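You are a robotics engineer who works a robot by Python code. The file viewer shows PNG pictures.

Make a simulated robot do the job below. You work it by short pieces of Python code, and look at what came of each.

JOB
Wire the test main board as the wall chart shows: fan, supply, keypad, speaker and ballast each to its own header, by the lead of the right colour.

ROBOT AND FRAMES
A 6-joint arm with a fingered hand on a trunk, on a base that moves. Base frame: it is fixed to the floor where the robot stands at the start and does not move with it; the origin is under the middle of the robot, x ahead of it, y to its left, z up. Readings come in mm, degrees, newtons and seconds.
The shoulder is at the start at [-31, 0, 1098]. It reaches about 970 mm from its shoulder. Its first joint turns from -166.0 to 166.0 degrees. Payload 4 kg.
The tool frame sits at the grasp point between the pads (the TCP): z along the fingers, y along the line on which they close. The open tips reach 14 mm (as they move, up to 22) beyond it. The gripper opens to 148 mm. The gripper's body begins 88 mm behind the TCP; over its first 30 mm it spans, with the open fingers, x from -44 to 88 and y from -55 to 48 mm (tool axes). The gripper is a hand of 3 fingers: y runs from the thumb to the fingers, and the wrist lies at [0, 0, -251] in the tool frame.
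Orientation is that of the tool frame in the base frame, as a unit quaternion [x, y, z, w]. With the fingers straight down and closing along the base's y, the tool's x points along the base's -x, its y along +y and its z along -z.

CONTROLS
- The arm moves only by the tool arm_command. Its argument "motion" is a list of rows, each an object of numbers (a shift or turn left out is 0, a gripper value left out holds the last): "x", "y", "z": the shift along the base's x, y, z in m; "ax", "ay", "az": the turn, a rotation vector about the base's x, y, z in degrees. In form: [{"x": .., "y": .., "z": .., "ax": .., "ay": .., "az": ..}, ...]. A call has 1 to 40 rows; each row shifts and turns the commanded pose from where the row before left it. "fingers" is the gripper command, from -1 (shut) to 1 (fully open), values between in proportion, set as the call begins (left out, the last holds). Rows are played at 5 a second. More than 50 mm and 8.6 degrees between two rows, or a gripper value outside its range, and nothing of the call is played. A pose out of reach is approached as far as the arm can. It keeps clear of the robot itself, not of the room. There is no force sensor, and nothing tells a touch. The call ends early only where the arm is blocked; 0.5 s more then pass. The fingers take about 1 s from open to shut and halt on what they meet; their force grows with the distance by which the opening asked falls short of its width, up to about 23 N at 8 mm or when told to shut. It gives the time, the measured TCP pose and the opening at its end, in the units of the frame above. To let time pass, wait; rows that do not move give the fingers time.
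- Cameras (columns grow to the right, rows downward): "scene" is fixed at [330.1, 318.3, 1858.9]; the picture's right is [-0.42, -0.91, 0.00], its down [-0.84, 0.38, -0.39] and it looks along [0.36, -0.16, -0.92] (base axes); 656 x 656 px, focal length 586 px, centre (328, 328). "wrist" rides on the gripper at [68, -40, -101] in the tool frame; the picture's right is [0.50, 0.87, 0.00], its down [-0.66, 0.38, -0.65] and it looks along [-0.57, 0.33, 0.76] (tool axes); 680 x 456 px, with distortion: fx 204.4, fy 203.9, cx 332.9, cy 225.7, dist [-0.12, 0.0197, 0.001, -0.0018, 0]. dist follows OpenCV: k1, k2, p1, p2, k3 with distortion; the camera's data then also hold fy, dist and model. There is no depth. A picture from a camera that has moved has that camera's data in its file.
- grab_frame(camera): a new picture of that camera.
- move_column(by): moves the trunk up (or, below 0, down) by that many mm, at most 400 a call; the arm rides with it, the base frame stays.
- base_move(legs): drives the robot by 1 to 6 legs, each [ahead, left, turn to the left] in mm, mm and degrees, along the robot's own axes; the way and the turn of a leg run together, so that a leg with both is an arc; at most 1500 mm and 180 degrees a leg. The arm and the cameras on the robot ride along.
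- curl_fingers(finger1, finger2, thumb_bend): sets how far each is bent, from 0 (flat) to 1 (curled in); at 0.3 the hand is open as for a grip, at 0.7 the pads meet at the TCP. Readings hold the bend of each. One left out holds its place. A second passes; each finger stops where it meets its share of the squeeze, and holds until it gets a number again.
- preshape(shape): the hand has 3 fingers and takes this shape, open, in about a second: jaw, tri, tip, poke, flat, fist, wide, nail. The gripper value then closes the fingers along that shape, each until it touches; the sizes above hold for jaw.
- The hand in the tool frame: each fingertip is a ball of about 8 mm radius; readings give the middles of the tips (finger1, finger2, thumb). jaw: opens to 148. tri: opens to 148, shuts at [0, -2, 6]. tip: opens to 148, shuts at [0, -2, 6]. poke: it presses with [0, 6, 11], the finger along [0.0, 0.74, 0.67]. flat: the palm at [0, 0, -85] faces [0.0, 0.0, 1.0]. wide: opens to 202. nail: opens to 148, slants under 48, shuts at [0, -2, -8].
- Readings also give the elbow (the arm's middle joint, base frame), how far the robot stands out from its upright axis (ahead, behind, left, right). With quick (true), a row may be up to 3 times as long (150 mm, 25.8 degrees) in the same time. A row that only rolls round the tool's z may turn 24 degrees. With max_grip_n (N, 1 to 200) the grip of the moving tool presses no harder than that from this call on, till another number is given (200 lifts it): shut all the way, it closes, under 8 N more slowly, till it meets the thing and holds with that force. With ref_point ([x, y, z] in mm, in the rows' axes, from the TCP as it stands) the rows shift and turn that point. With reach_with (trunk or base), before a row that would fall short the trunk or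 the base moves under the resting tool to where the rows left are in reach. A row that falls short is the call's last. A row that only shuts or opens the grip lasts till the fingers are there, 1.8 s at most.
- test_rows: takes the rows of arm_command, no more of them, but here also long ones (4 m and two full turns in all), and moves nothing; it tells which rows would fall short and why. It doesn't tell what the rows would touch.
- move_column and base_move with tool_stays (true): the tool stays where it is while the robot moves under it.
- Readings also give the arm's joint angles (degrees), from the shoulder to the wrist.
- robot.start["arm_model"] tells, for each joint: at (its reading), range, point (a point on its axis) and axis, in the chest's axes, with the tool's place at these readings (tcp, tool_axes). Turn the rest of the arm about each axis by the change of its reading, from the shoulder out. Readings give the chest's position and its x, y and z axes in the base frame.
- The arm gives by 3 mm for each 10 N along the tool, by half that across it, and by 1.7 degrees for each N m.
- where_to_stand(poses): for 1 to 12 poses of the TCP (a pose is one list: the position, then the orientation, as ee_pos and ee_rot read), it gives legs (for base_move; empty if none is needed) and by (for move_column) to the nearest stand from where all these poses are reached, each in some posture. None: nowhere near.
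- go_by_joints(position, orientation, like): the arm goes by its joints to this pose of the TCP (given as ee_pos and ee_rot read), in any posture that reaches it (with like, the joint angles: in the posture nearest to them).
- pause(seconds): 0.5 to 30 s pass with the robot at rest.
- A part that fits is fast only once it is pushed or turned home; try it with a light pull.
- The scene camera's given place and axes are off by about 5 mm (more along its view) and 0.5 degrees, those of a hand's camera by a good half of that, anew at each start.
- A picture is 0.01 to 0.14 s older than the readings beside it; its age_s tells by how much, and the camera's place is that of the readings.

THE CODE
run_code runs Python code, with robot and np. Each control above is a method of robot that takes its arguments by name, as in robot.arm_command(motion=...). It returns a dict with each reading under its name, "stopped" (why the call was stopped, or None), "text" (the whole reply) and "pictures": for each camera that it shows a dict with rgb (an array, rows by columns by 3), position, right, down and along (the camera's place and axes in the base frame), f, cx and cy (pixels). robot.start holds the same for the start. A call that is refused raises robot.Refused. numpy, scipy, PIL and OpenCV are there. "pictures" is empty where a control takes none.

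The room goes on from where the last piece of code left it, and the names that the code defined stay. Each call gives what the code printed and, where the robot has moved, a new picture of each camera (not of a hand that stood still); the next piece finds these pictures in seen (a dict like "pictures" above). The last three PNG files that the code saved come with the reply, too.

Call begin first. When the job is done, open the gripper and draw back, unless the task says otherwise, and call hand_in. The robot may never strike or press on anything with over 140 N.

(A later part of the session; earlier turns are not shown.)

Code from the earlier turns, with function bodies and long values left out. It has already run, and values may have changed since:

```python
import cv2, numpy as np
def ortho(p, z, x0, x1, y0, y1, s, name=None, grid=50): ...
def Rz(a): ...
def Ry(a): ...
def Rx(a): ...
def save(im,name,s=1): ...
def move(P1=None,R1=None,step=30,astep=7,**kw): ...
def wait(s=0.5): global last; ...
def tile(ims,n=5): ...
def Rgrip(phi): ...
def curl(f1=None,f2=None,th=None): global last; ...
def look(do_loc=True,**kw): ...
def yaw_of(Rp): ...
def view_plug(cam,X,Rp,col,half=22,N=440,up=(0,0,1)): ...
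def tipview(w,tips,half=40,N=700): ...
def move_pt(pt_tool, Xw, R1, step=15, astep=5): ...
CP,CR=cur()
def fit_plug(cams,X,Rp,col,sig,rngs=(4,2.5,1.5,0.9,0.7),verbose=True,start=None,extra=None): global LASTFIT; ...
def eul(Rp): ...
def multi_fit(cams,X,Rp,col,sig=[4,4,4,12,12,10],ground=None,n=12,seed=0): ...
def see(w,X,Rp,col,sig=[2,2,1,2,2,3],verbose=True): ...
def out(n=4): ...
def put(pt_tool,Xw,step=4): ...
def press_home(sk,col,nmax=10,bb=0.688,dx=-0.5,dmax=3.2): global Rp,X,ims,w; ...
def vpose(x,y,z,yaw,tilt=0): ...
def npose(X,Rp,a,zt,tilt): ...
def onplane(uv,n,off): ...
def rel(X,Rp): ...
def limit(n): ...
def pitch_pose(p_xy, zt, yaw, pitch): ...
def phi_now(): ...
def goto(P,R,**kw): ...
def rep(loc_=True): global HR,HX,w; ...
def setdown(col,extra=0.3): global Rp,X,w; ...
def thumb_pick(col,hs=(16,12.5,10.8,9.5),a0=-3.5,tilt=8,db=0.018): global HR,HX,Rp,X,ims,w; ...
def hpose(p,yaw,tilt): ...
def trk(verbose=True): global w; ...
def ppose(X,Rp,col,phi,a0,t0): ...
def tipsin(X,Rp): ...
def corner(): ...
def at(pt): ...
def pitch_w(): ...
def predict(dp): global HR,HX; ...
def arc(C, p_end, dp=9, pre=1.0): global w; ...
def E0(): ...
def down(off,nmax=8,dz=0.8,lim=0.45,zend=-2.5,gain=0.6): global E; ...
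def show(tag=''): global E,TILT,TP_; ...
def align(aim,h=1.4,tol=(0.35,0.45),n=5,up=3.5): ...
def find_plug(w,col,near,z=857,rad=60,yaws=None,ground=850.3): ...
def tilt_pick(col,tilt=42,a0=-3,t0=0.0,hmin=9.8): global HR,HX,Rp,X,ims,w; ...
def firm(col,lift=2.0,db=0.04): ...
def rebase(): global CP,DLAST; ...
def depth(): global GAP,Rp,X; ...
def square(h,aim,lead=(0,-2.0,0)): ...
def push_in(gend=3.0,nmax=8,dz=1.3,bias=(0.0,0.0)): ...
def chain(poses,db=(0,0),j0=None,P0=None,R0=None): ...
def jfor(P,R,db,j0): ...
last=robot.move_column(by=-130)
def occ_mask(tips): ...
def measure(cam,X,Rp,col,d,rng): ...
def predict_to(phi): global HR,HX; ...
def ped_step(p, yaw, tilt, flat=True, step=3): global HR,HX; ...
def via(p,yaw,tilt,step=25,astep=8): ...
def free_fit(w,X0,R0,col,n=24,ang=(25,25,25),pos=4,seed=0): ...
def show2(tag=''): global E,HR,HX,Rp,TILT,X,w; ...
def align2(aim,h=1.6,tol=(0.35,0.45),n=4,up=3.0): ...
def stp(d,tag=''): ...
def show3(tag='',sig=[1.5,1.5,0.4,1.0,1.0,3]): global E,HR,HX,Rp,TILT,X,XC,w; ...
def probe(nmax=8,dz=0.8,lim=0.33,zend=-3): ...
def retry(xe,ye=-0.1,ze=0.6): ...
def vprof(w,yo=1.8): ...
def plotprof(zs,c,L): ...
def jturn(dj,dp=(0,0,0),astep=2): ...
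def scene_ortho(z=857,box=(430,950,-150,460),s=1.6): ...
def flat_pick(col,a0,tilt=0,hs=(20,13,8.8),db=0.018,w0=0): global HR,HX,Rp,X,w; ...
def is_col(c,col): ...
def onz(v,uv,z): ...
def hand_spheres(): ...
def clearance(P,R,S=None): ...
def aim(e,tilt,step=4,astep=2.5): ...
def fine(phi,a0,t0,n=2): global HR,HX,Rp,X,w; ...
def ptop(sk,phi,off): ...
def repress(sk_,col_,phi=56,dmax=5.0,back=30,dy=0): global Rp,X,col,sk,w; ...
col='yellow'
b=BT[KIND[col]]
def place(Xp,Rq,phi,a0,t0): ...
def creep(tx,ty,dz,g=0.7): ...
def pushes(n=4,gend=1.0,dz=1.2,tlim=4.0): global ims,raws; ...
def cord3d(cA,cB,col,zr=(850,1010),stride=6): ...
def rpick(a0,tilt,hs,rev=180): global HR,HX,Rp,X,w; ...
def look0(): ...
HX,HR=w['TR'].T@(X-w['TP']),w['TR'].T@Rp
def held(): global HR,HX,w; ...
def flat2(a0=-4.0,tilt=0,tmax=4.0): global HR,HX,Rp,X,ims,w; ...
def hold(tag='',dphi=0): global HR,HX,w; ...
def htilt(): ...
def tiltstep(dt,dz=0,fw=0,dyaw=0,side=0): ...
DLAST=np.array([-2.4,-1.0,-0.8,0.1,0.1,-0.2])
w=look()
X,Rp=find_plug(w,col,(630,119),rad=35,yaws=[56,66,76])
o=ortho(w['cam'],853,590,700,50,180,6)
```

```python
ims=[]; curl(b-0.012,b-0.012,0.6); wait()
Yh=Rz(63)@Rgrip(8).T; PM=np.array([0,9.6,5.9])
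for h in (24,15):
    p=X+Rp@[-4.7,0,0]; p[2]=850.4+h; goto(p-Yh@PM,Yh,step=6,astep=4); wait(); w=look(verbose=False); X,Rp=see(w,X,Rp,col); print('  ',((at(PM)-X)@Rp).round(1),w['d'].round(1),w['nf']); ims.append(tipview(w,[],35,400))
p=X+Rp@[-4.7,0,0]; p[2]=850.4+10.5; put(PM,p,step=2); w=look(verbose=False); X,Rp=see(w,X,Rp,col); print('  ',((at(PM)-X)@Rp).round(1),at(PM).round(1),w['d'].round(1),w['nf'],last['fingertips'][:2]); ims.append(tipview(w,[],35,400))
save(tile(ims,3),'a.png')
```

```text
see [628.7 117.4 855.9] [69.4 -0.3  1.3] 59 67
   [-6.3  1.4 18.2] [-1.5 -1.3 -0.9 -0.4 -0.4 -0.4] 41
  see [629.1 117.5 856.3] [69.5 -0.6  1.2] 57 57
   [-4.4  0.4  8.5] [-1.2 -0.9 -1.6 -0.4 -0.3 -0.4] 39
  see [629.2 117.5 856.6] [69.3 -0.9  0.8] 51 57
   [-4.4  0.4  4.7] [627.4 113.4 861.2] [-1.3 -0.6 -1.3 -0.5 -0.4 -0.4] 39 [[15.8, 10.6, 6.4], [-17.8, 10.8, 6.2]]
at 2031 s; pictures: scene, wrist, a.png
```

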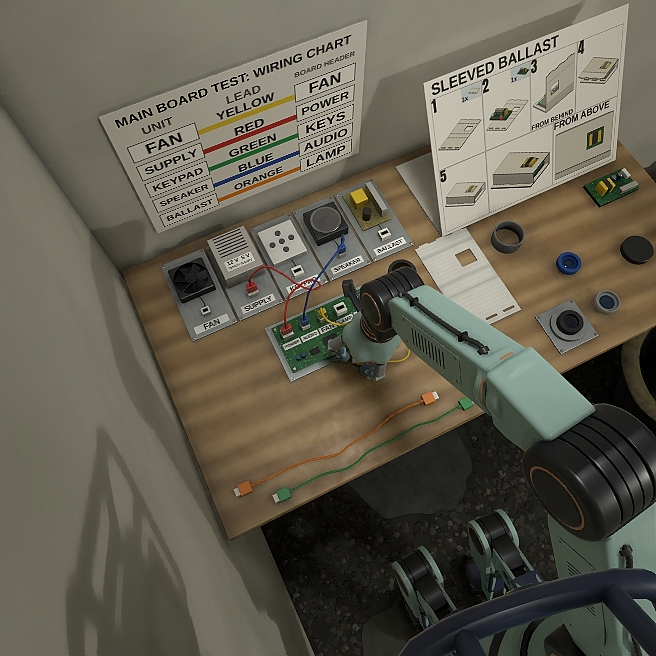

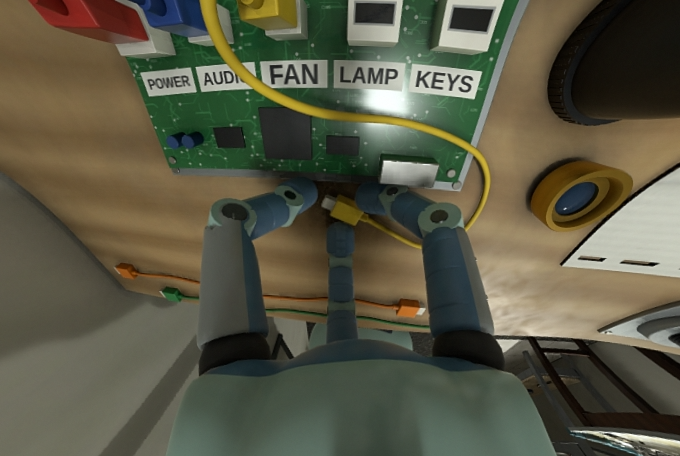

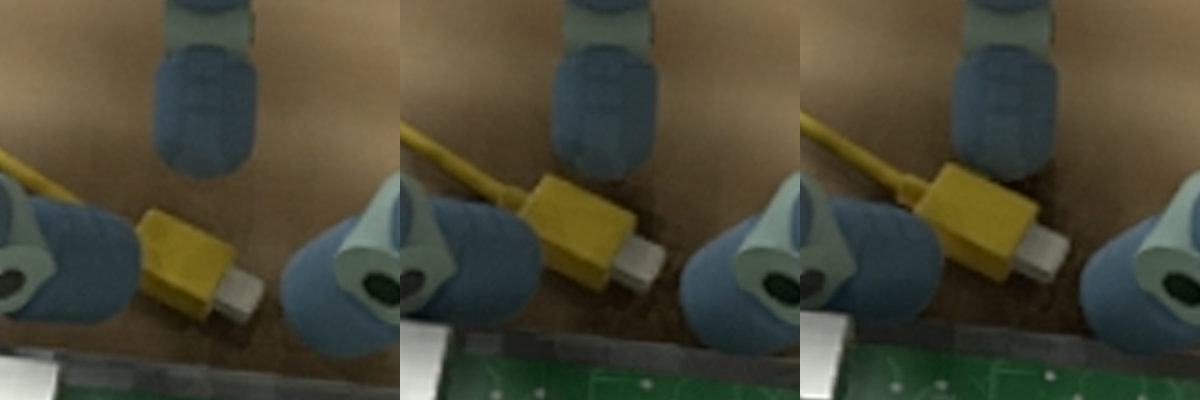

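```python
ims=[];raws=[]; TY=8.2
move(CP+[0.3,0,-1.7],step=1); wait(); w=look(verbose=False); X,Rp=see(w,X,Rp,col); print('  ',((at(PM)-X)@Rp).round(1),at(PM).round(1),w['d'].round(1))
HX,HR=w['TR'].T@(X-w['TP']),w['TR'].T@Rp
curl(b+0.012,b+0.012,0.6); wait(); hold('closed'); print(last['fingertips'][:2])
move(CP+[-1,0,6],step=3); wait(); hold('up')
move(CP+[-6,0,20],step=6); wait(); hold('up'); print(HR[:,1].round(2))
out(3)
```

```text
see [629.4 117.5 856.6] [69.2 -1.1  0.6] 52 60
   [-4.6  0.7  2.8] [627.1 113.4 859.4] [-1.8 -0.6 -1.4 -0.4 -0.4 -0.4]
closed phi 6.3 pinch [-2.   1.4  5.2] inl 51 X [627.9 116.9 854.8] [60.4 -1.6 -1.8] d [-1.8 -0.6 -1. ] 37 [0.68, 0.65, 0.6]
[[11.7, 0.5, 6.5], [-16.8, 5.5, 6.3]]
up phi 4.3 pinch [-2.  -0.   6.2] inl 14 X [628.9 116.1 859.3] [63.4 -3.5 -1.6] d [-1.4 -1.  -1.6] 40 [0.67, 0.67, 0.6]
up phi 4.3 pinch [-2.   0.3  6.4] inl 0 X [620.7 117.1 879.2] [63.  -3.6 -2.9] d [-2.2 -0.6 -1.6] 48 [0.69, 0.66, 0.6]
[-1.    0.01  0.04]
at 2038 s; pictures: scene, wrist, a.png
```

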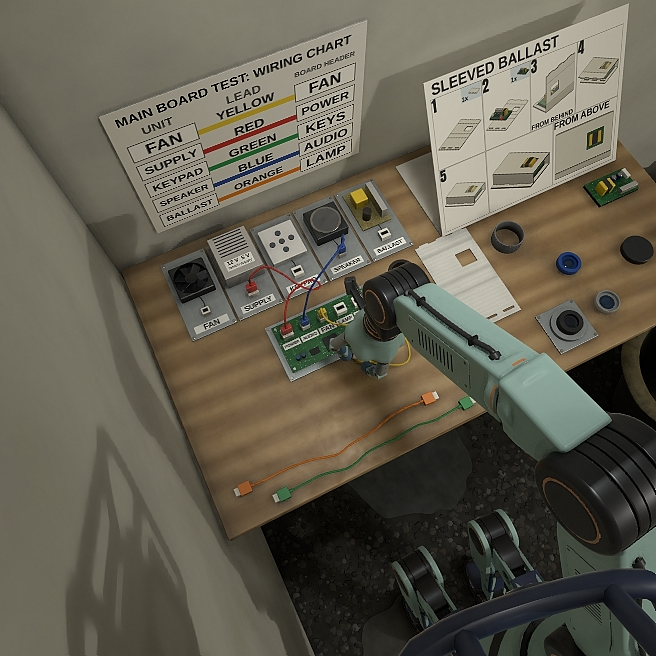

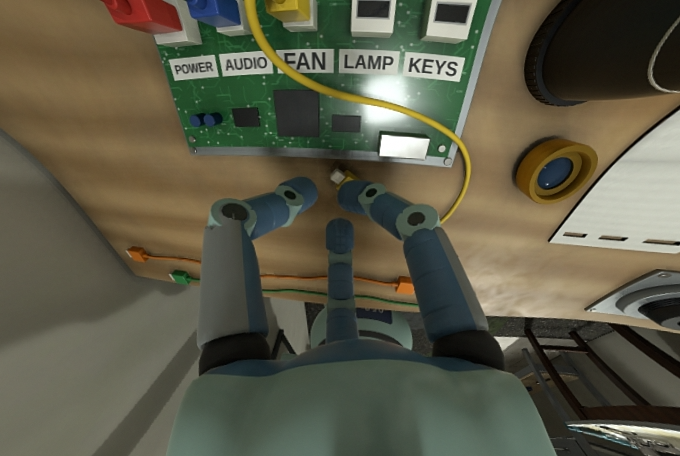

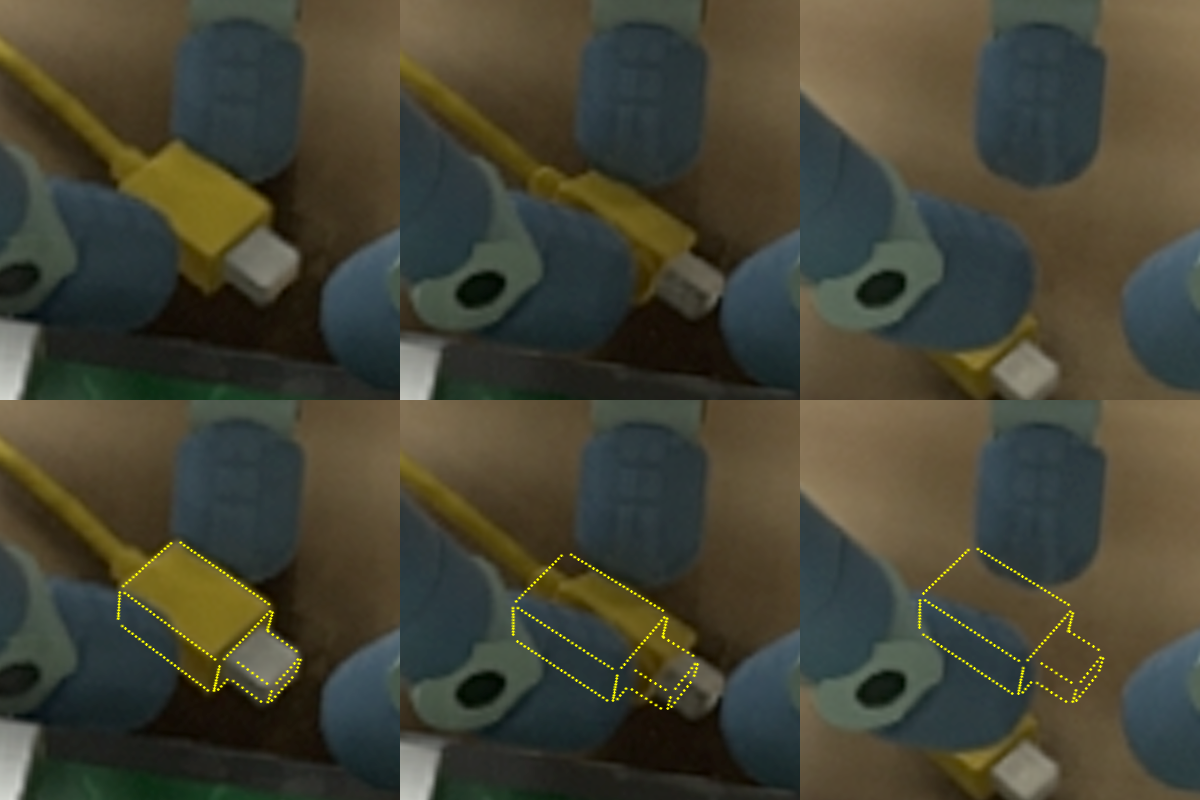

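```python
curl(0.62,0.62,0.6); move(CP+[5,3,-6]); wait(); w=look(); print(last['fingertips'])
best=None
for roll in (0,90):
    for yw in (50,65,80):
        X2,R2=fit_plug(w['cam'],np.array([629,117,855.3+(2.1 if roll else 0)]),Rz(yw)@Rx(roll),col,[4,4,2,6,6,10],rngs=(4,2.5,1.5,0.9,0.7),verbose=False); print(roll,yw,LASTFIT['inl'],X2.round(1),eul(R2))
        if best is None or LASTFIT['inl']>best[0]: best=(LASTFIT['inl'],X2,R2)
_,X,Rp=best; save(view_plug(w['cam'],X,Rp,col,30,500),'b.png')
```

```text
loc [-2.64  0.6  -1.44 -0.41 -0.38 -0.44] inl 45 / 52 med 0.15
[[19.9, 11.0, 5.7], [-20.0, 10.9, 5.4], [0.0, -27.5, 6.2]]
0 50 69 [629.6 116.2 857.5] [ 53.  -12.3  -0.6]
0 65 56 [629.2 115.5 857.4] [55.4 -8.1 -1.3]
0 80 40 [628.7 114.8 857.3] [58.8 -1.2 -2.2]
90 50 48 [631.4 115.7 861.4] [ 53.3 -12.   74.6]
90 65 48 [631.3 115.1 861.9] [57.5 -2.3 74.6]
90 80 24 [627.5 115.3 858.2] [73.6 11.4 95.2]
at 2040 s; pictures: scene, wrist, b.png
```

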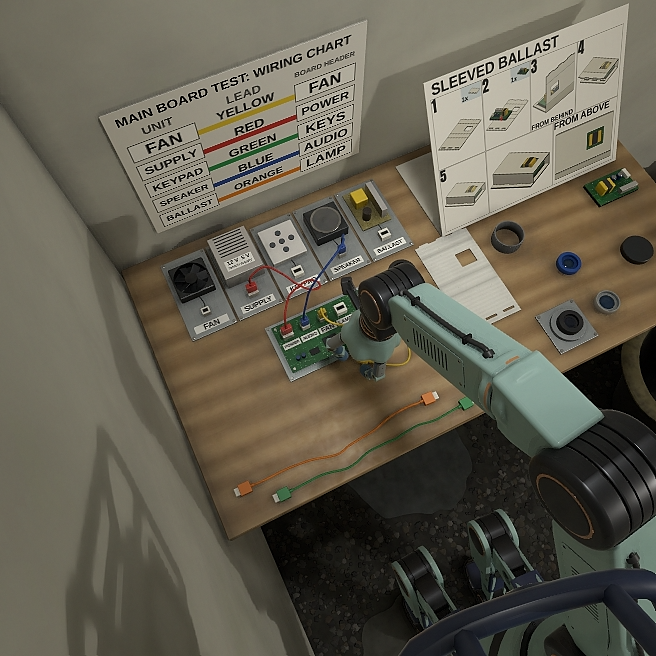

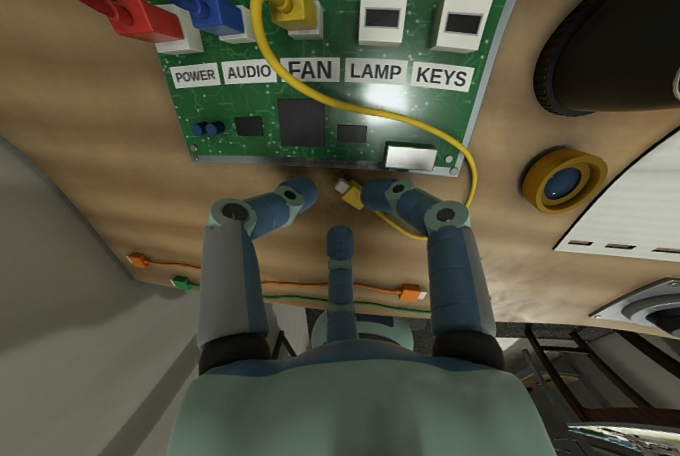

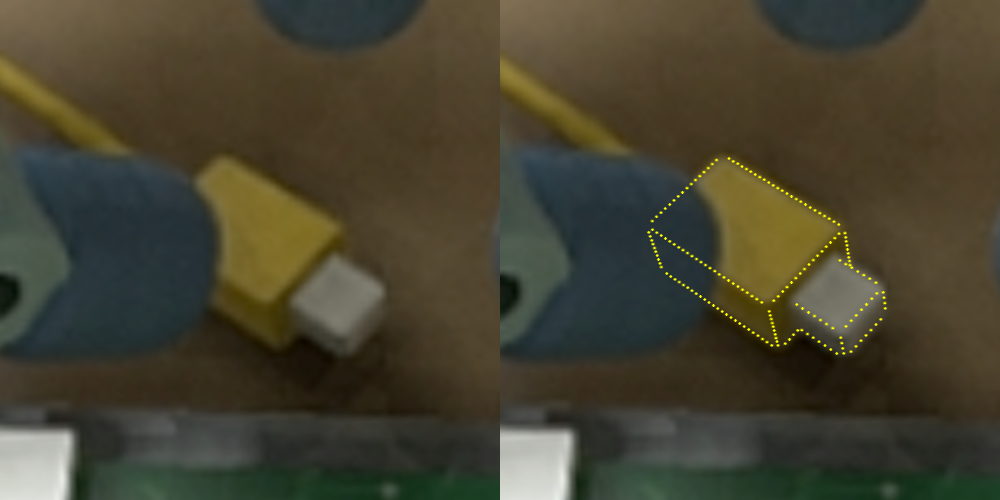

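```python
ims=[]; curl(b-0.018,b-0.018,0.6); wait()
Yh=Rz(52)@Rgrip(19).T; PM=np.array([0,9.8,5.9]); p=X+Rp@[-1.5,0,0]
p[2]=873; goto(p-Yh@PM,Yh,step=6,astep=4); p[2]=860.3; goto(p-Yh@PM,Yh,step=4); wait(); w=look(verbose=False); ims.append(tipview(w,[],35,400)); print(at(PM).round(1),last['fingertips'])
move(CP+[-22,10,0],step=3); wait(); w=look(verbose=False); ims.append(tipview(w,[],35,400))
move(CP+[2.5,-1.5,0]); move(CP+[0,0,8],step=4); wait(); w=look(); ims.append(tipview(w,[],35,400))
X,Rp=find_plug(w,col,(609,126),rad=30,yaws=[20,40,60,80]); save(view_plug(w['cam'],X,Rp,col,30,440),'b.png')
save(tile(ims,3),'a.png')
```

```text
off by [-3.6 -2.1  0.4 -0.5 -0.3 -0.2]
[629.8 112.7 860.8] [[18.1, 10.4, 5.5], [-18.3, 9.7, 5.9], [0.0, -27.5, 6.2]]
loc [-1.56 -1.77 -0.36 -0.59 -0.19 -0.16] inl 51 / 61 med 0.15
multi [610.3 123.1 858. ] [ 67.7 -15.1   1.8] (40, 41) lowest 850.6
at 2049 s; pictures: scene, wrist, b.png, a.png
```

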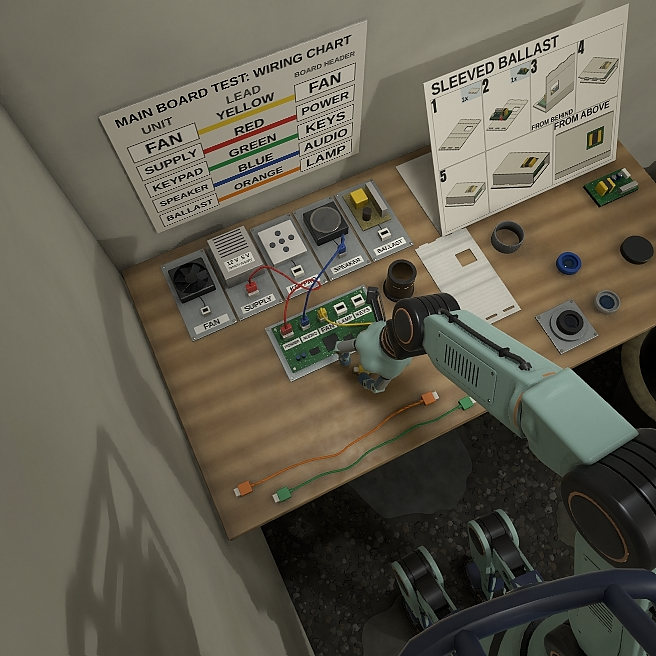

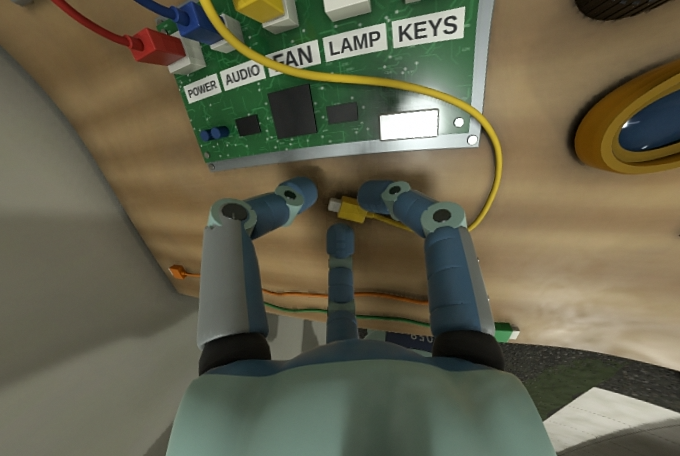

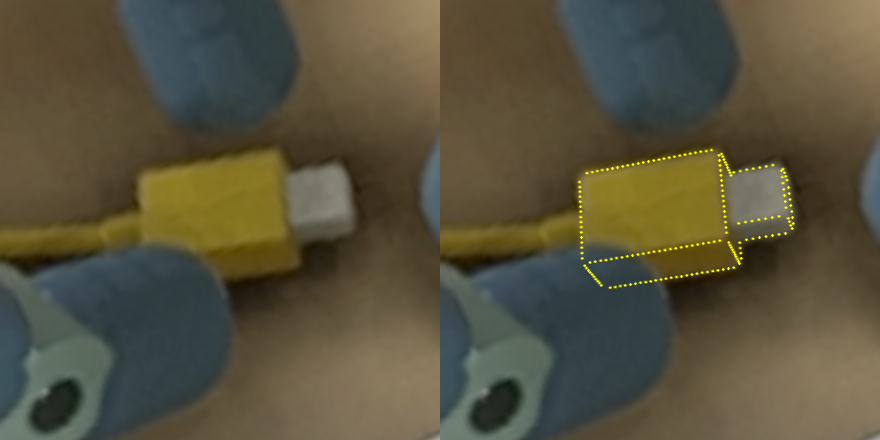

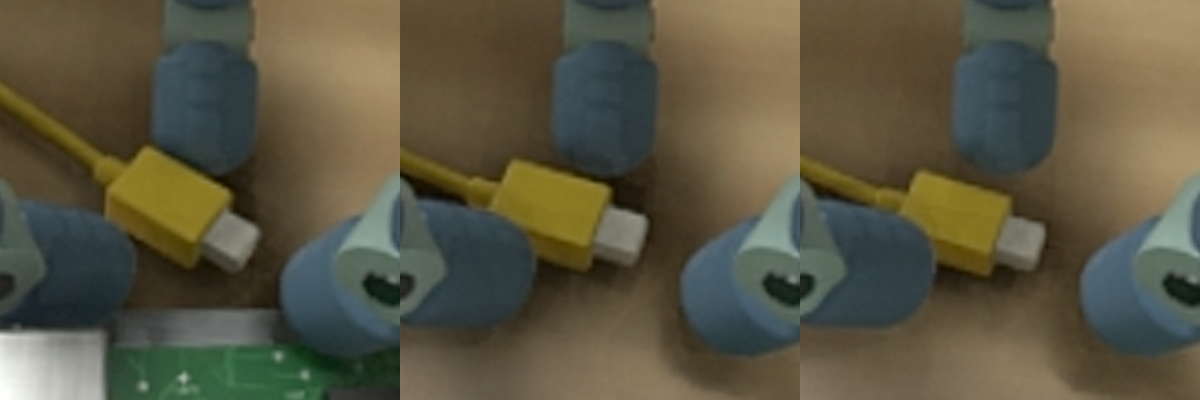

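```python
ims=[];raws=[]; curl(b-0.012,b-0.012,0.6); wait(); PM=np.array([0,9.6,5.9])
Yh=Rz(yaw_of(Rp))@Rgrip(12).T
for h in (15,11):
    p=X+Rp@[-4.2,0,2.5]; p[2]=850.4+h; goto(p-Yh@PM,Yh,step=4,astep=4); wait(); w=look(verbose=False); X,Rp=see(w,X,Rp,col); print('  ',((at(PM)-X)@Rp).round(1),at(PM).round(1),w['d'].round(1),w['nf']); ims.append(tipview(w,[],35,400))
p=X+Rp@[-4.2,0,2.5]; p[2]=859.3; put(PM,p,step=1); w=look(verbose=False); X,Rp=see(w,X,Rp,col); print('  ',((at(PM)-X)@Rp).round(1),at(PM).round(1),w['d'].round(1),w['nf'],last['fingertips'][:2]); ims.append(tipview(w,[],35,400))
HX,HR=w['TR'].T@(X-w['TP']),w['TR'].T@Rp
save(tile(ims,3),'a.png')
```

```text
see [610.6 123.5 858.5] [ 67.4 -15.    1.4] 52 56
   [-2.   0.6  7.4] [608.8 120.1 865.2] [-1.4 -0.4 -0.6 -0.2 -0.4 -0.4] 41
  see [610.7 123.6 858.6] [ 67.2 -15.3   1.3] 56 59
   [-3.2 -0.5  3.5] [609.7 119.7 861.1] [-0.6  0.1 -0.9 -0.2 -0.4 -0.4] 41
  see [610.7 123.6 858.7] [ 66.9 -15.3   0.7] 48 58
   [-4.4  0.4  2.7] [608.4 119.2 860.2] [-1.1  0.2  0.  -0.2 -0.4 -0.4] 41 [[16.9, 10.3, 5.8], [-16.6, 7.5, 5.9]]
at 2054 s; pictures: scene, wrist, a.png
```

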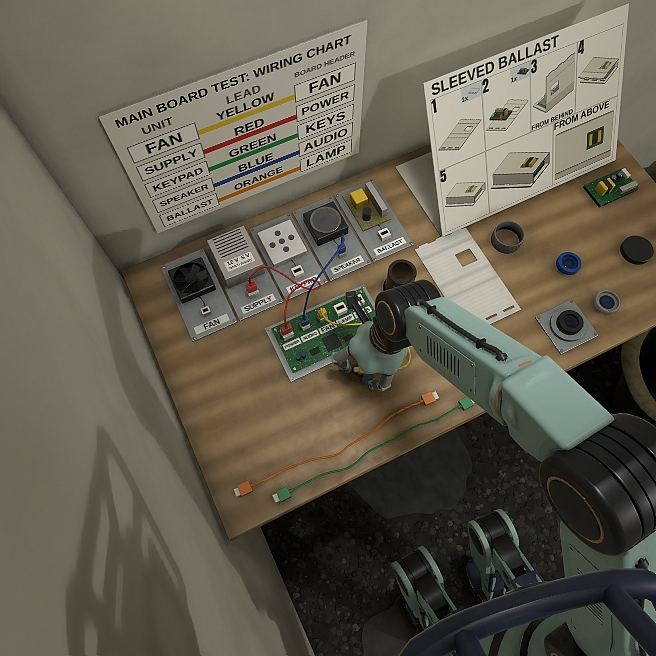

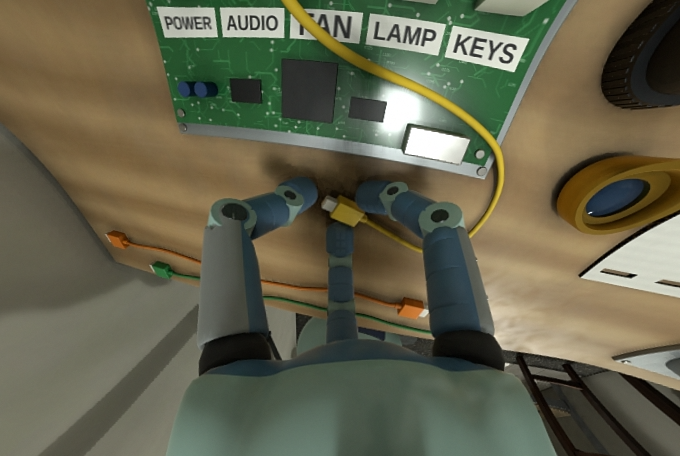

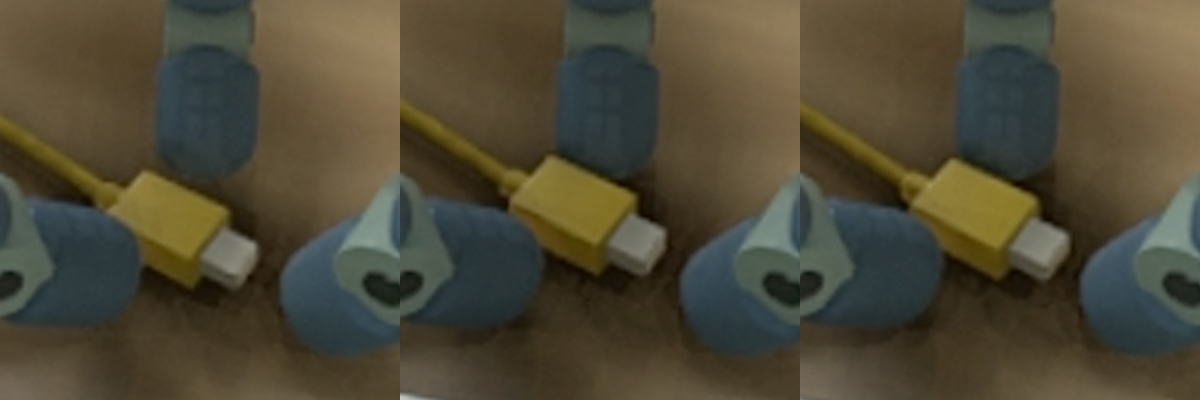

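```python
ims=[];raws=[]
move(CP+[0.3,0.6,-0.4]); wait()
curl(b+0.012,b+0.012,0.6); wait(); hold('closed'); print(last['fingertips'][:2])
move(CP+[0,0,6],step=3); wait(); hold('up')
if abs(((np.array([0,TY,5.9])-HX)@HR)[2])<5: move(CP+[0,0,20],step=6); wait(); hold('up'); print(HR[:,1].round(2))
out(3)
```

```text
closed phi -7.2 pinch [-2.   0.9  1.7] inl 41 X [607.1 124.1 859.1] [ 74.9 -19.   -4.5] d [-1.5 -0.3 -0. ] 41 [0.68, 0.63, 0.6]
[[9.4, 8.2, 4.8], [-16.8, 12.9, 5.9]]
up phi -6.4 pinch [-1.1  0.7  1.7] inl 45 X [606.5 123.3 863.4] [ 80.4 -17.9  -8. ] d [-1.6 -0.4 -1.5] 41 [0.68, 0.63, 0.6]
up phi -3.4 pinch [-1.1  0.4  1.9] inl 53 X [607.2 122.9 883.8] [ 83.  -14.7  -8.5] d [-0.6 -0.9 -0.7] 50 [0.68, 0.63, 0.6]
[-0.96  0.25  0.09]
at 2060 s; pictures: scene, wrist, a.png
```

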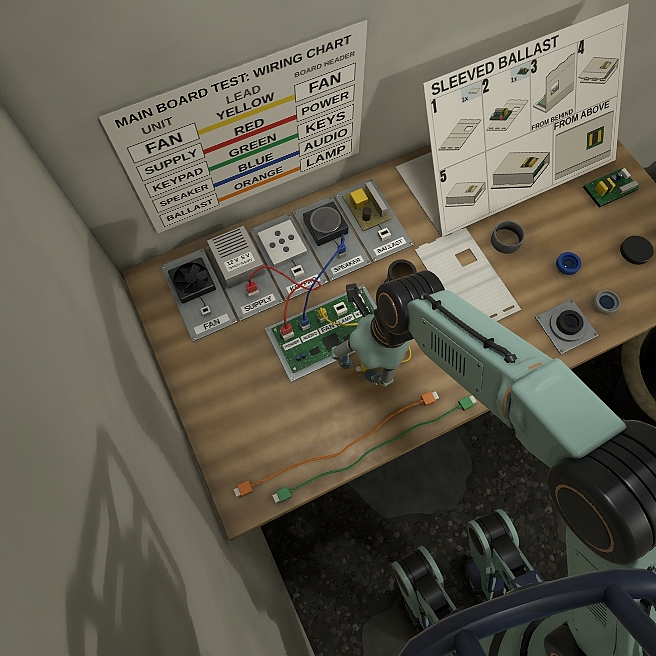

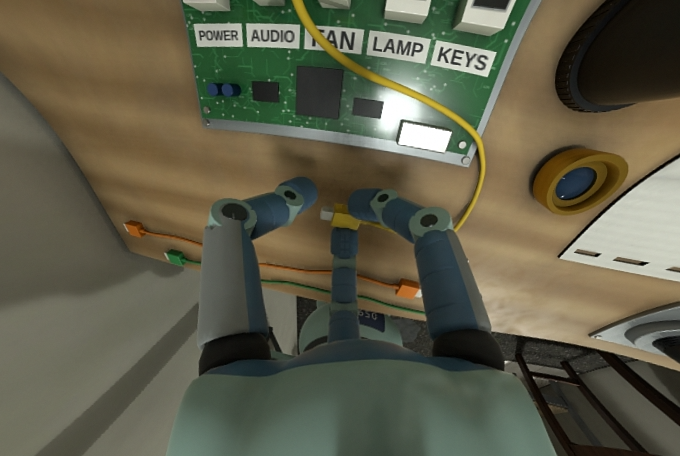

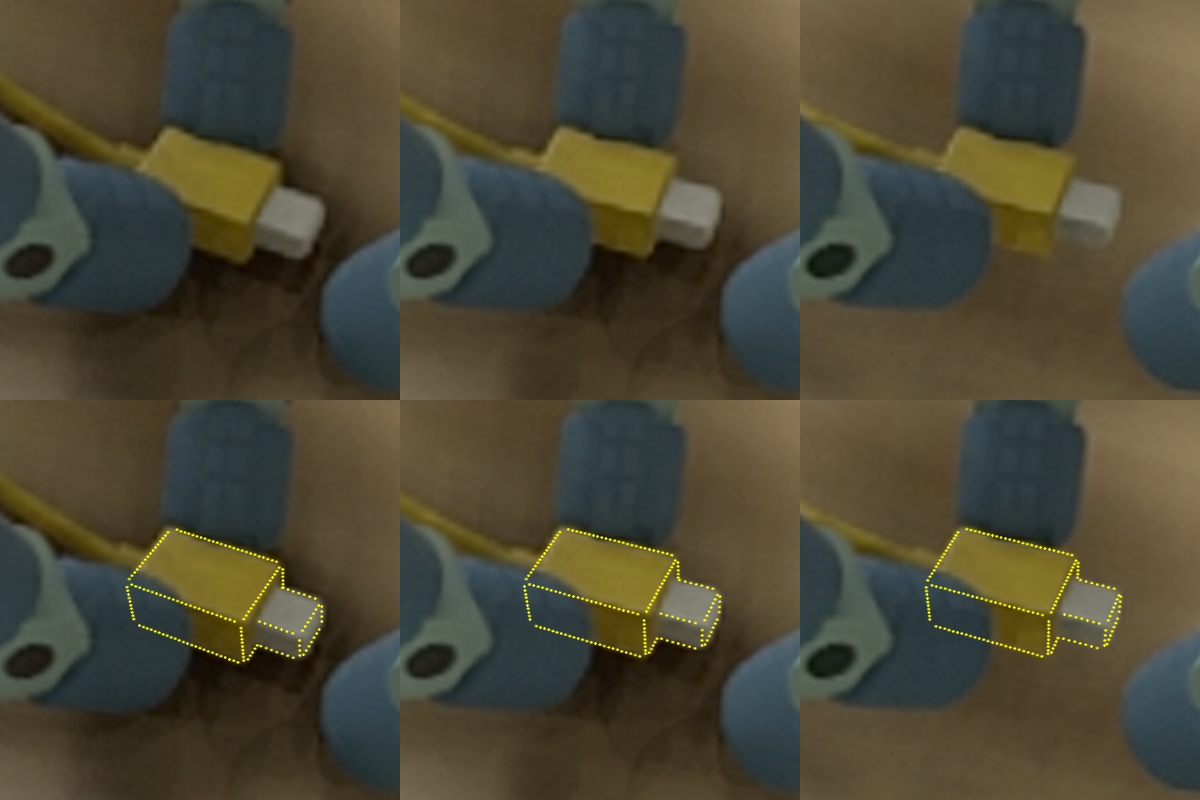

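```python
ims=[];raws=[]
move(CP+[2,0,-24.0],step=5); wait(); hold('down')
curl(b-0.02,b-0.02,0.6); wait(); move(CP+[0,0,4]); wait(); w=look(verbose=False)
X,Rp=multi_fit(w['cam'],np.array([609.5,123,858.]),Rz(78)@Ry(-12),col,sig=[4,4,2,5,8,10],ground=851.4,n=12); print(last['fingertips'][:2])
save(view_plug(w['cam'],X,Rp,col,30,440),'b.png')
```

```text
down phi -1.7 pinch [-1.1  0.3  2. ] inl 44 X [608.3 123.8 859.4] [ 84.4 -12.9  -9. ] d [-1.5 -0.  -1. ] 41 [0.68, 0.63, 0.6]
multi [610.6 122.6 858.7] [ 66.6 -14.6   1.7] (43, 44) lowest 851.3
[[18.8, 11.2, 6.2], [-18.4, 10.0, 6.4]]
at 2064 s; pictures: scene, wrist, b.png
```

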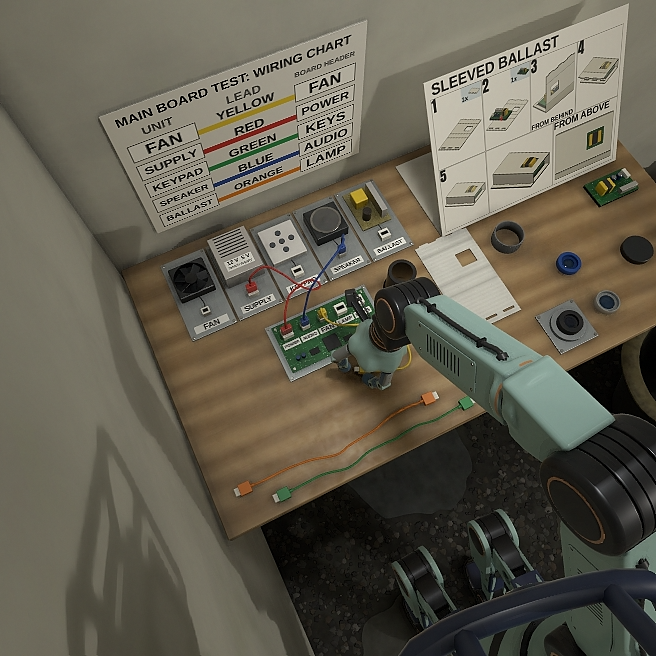

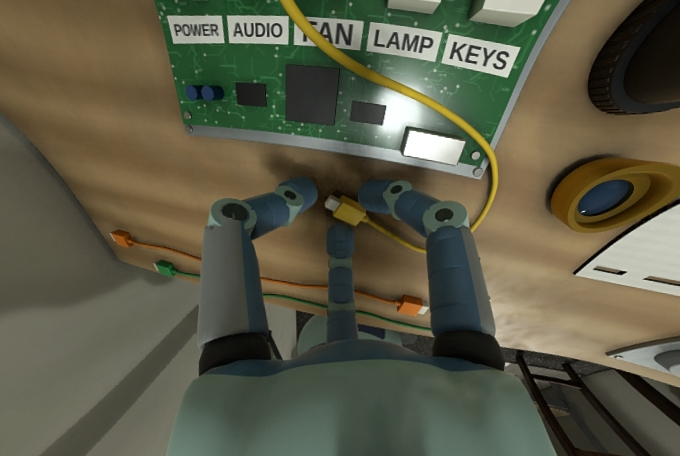

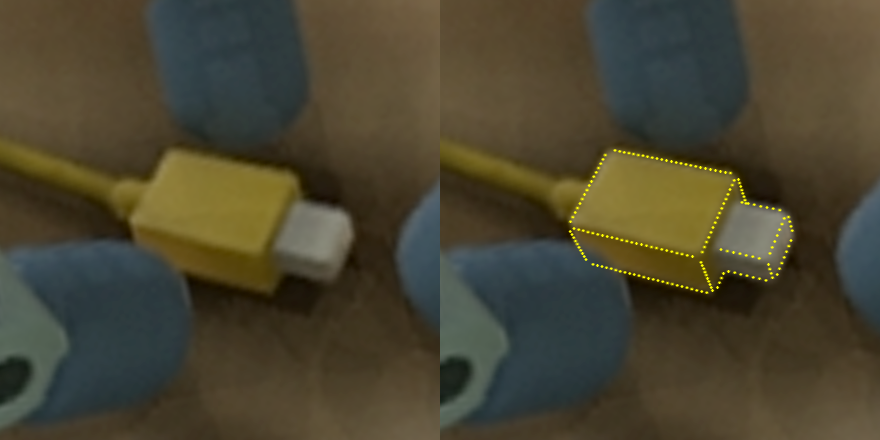

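```python
ims=[];raws=[]; curl(b-0.012,b-0.012,0.6); wait(); w=look(verbose=False)
for i in range(3):
    p=X+Rp@[-3.2,0,2.5]; p[2]=860.9; e=p-at(PM)
    if i and abs(e[2])<0.35 and np.abs(e[:2]).max()<0.8: break
    move(CP+e*(1 if i==0 else 0.8),step=1.5); wait(); w=look(verbose=False); X,Rp=see(w,X,Rp,col); print('  ',((at(PM)-X)@Rp).round(1),at(PM).round(1),w['d'].round(1),w['nf'],last['fingertips'][:2])
HX,HR=w['TR'].T@(X-w['TP']),w['TR'].T@Rp
curl(b+0.012,b+0.012,0.6); wait(); hold('closed'); print(last['fingertips'][:2],HR[:,1].round(2))
move(CP+[0,0,6],step=3); wait(); hold('up'); print(last['fingertips'][:2],HR[:,1].round(2))
out(2)
```

```text
see [610.5 121.8 858.3] [ 65.2 -14.3   0.8] 57 63
   [-2.  -0.7  4.1] [610.  118.8 861.8] [-0.7 -0.4 -0.1 -0.2 -0.4 -0.4] 42 [[16.4, 9.7, 5.3], [-16.6, 10.2, 6.0]]
  see [610.5 121.8 858.4] [ 65.1 -14.    0.1] 54 63
   [-2.2  0.3  3.1] [609.1 119.3 860.8] [-0.8  0.4 -0.4 -0.2 -0.4 -0.4] 43 [[16.4, 9.7, 5.3], [-16.6, 10.2, 6.0]]
  see [610.5 121.8 858.3] [ 64.9 -14.3  -0.1] 53 59
   [-3.7  0.2  3.5] [608.4 117.8 860.7] [-1.4 -0.4 -0.5 -0.2 -0.4 -0.4] 43 [[16.4, 9.7, 5.3], [-16.6, 10.2, 6.0]]
closed phi 0.9 pinch [-2.2  0.5  4.5] inl 55 X [611.7 121.1 857.1] [ 65.5 -11.1  -3.4] d [-1.4 -0.4 -0.5] 42 [0.66, 0.66, 0.6]
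[[13.9, 8.2, 5.5], [-12.0, 7.9, 6.9]] [-1.   -0.03  0.06]
up phi 0.7 pinch [-2.1  0.6  4.3] inl 59 X [611.7 120.9 863.6] [ 66.  -11.3  -7.6] d [-1.8 -0.3 -0.3] 42 [0.66, 0.66, 0.6]
[[13.9, 8.2, 5.5], [-12.0, 7.9, 6.9]] [-0.99 -0.02  0.13]
at 2071 s; pictures: scene, wrist, a.png
```

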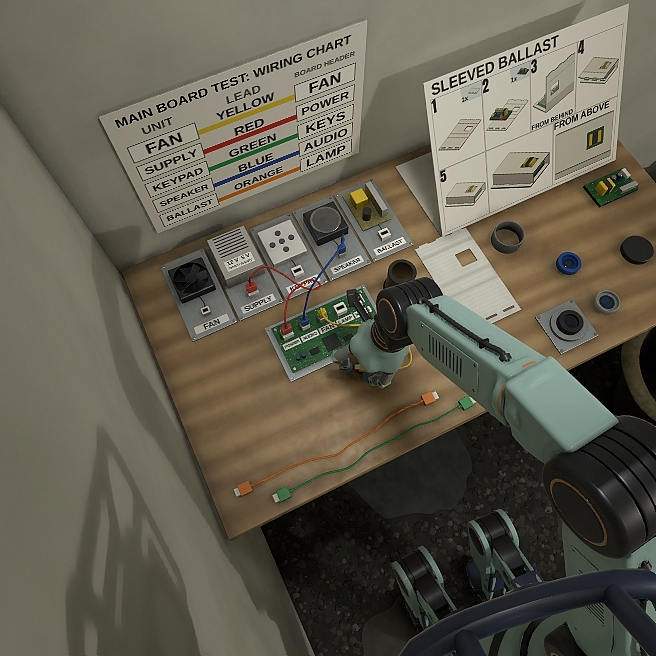

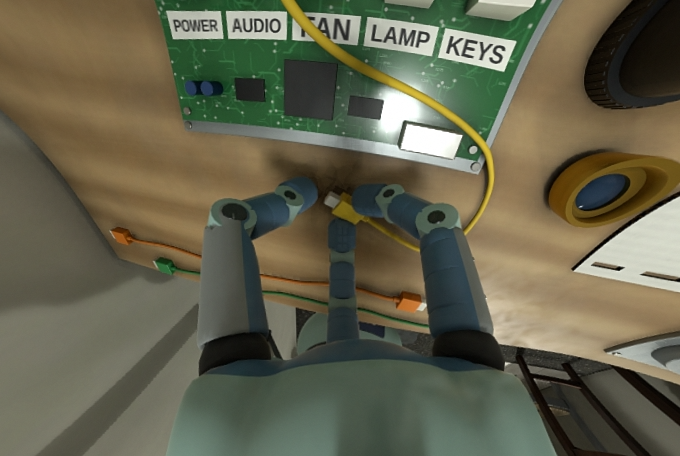

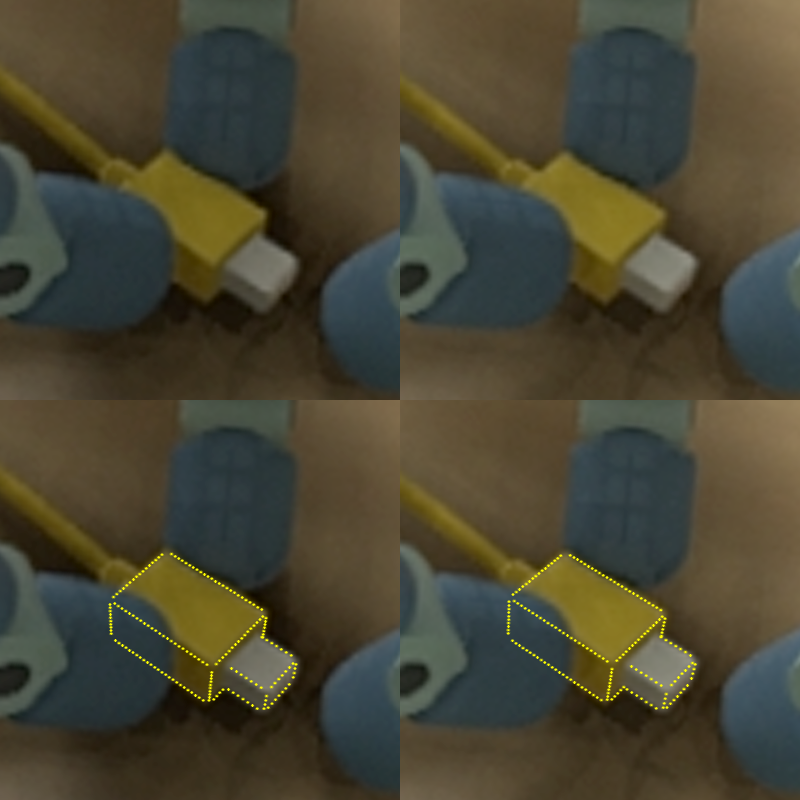

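```python
o=ortho(w['cam'],875.4,650,690,60,112,16,grid=0).copy()
for x in range(650,691,5): cv2.line(o,(0,(690-x)*16),(25,(690-x)*16),(255,0,0),1); cv2.putText(o,str(x),(28,(690-x)*16+4),0,0.45,(255,0,0),1)
for y in range(60,113,5): cv2.line(o,((112-y)*16,0),((112-y)*16,25),(255,0,0),1); cv2.putText(o,str(y),((112-y)*16-10,40),0,0.45,(255,0,0),1)
save(o,'a.png'); print(w['cam']['position'].round(1))
```

```text
[682.7 120.4 986.6]
at 2071 s; pictures: a.png
```

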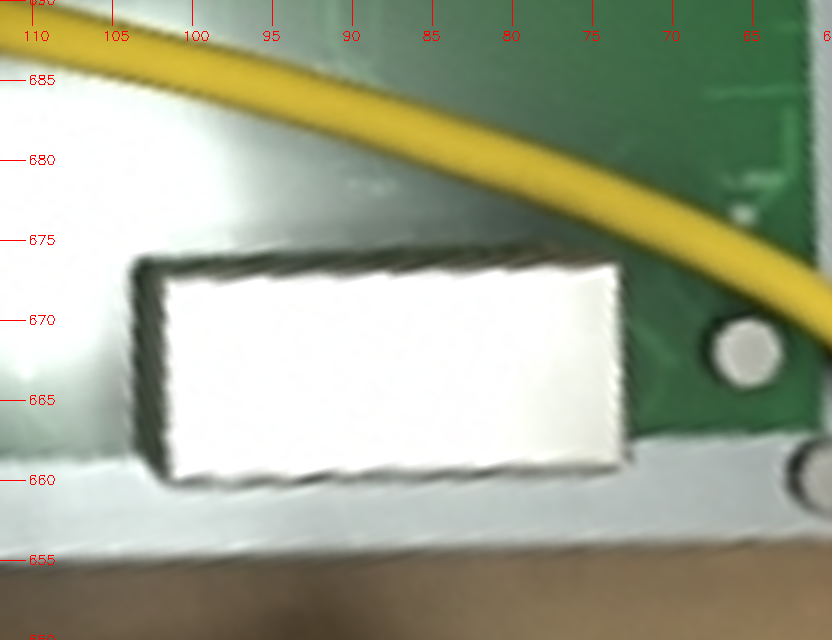

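```python
ims=[];raws=[]; PP=np.array([0.7,8.0,6.0])
def vp(p,yaw,tilt,step=10,astep=5): move_pt(PP,np.array(p,float)-DLAST[:3],Rz(yaw)@Rgrip(tilt).T,step=step,astep=astep)
vp((615,115,893),70,10); vp((645,105,897),82,5); vp((666.7,95,892),91,2); wait(); hold('over'); print(at(PP).round(1),HR[:,1].round(2))
out(1)
```

```text
over phi -0.4 pinch [-1.7  0.1  4.9] inl 42 X [668.2  97.2 887.6] [ 88.1  -2.1 -10.4] d [-1.6  0.2 -0.1] 39 [0.66, 0.66, 0.6]
[666.9  95.5 892.2] [-0.98 -0.04  0.17]
at 2075 s; pictures: scene, wrist, a.png
```

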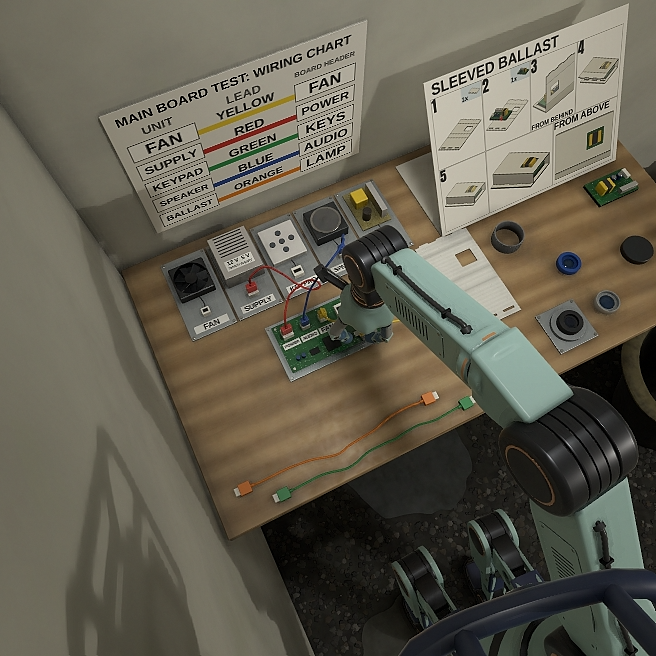

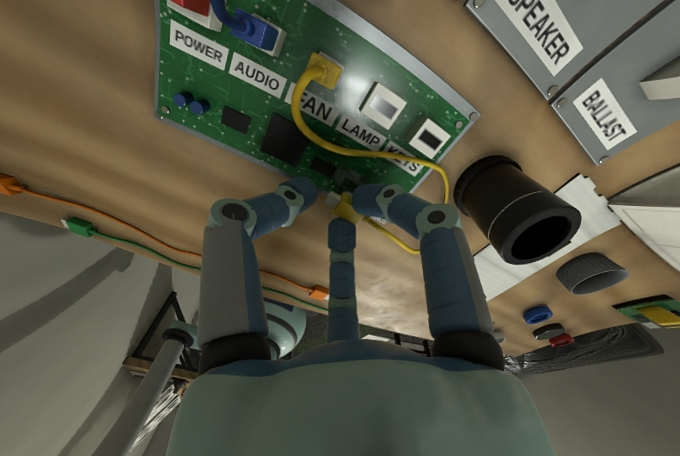

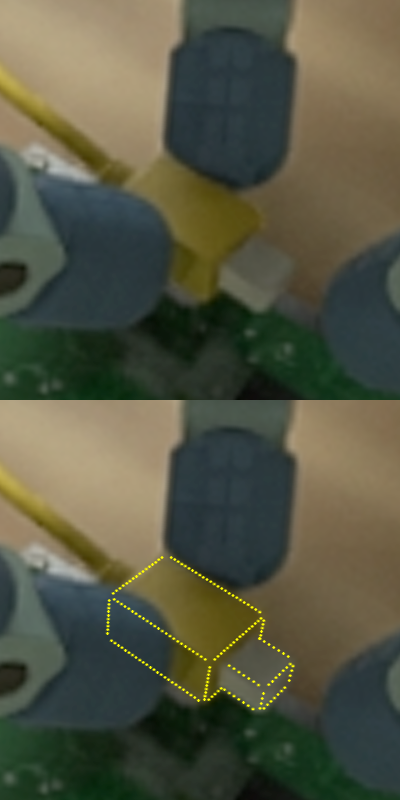

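```python
ims=[];raws=[]
move(CP+[-0.4,-1,-6.0],step=3); wait(); hold('near'); print(at(PP).round(1))
for i in range(4):
    move(CP+[0,0,-1.3]); wait(); hold('press'); print(at(PP).round(1),last['fingertips'][:2],HR[:,1].round(2))
    if at(PP)[2]<882.8: break
out(min(4,len(ims)))
```

```text
near phi -2.4 pinch [-2.1  0.3  4.7] inl 48 X [668.4  96.1 881.5] [ 86.8  -4.1 -10.4] d [-1.3 -0.4 -0.6] 35 [0.66, 0.66, 0.6]
[666.8  93.9 885.8]
press phi -2.5 pinch [-2.2  0.   4.5] inl 49 X [668.4  96.2 880.7] [86.7 -4.1 -9.5] d [-1.2 -0.4 -0.1] 35 [0.66, 0.66, 0.6]
[666.9  93.9 884.9] [[14.6, 9.0, 5.4], [-12.0, 7.9, 6.9]] [-0.99 -0.07  0.16]
press phi -0.4 pinch [-2.1  0.2  4.2] inl 49 X [668.4  95.9 880.4] [87.4 -2.  -8.2] d [-1.2 -0.4  0.6] 32 [0.66, 0.66, 0.6]
[666.9  93.9 884.3] [[14.6, 9.0, 5.4], [-12.0, 7.9, 6.9]] [-0.99 -0.06  0.13]
press phi 1.3 pinch [-2.2  0.3  2.4] inl 57 X [667.7  95.8 880. ] [88.  -0.4 -3.8] d [-1.3 -0.5 -0.1] 30 [0.66, 0.66, 0.6]
[666.8  93.8 882.3] [[14.1, 8.0, 5.0], [-11.9, 8.6, 6.3]] [-1.   -0.04  0.06]
at 2080 s; pictures: scene, wrist, a.png
```

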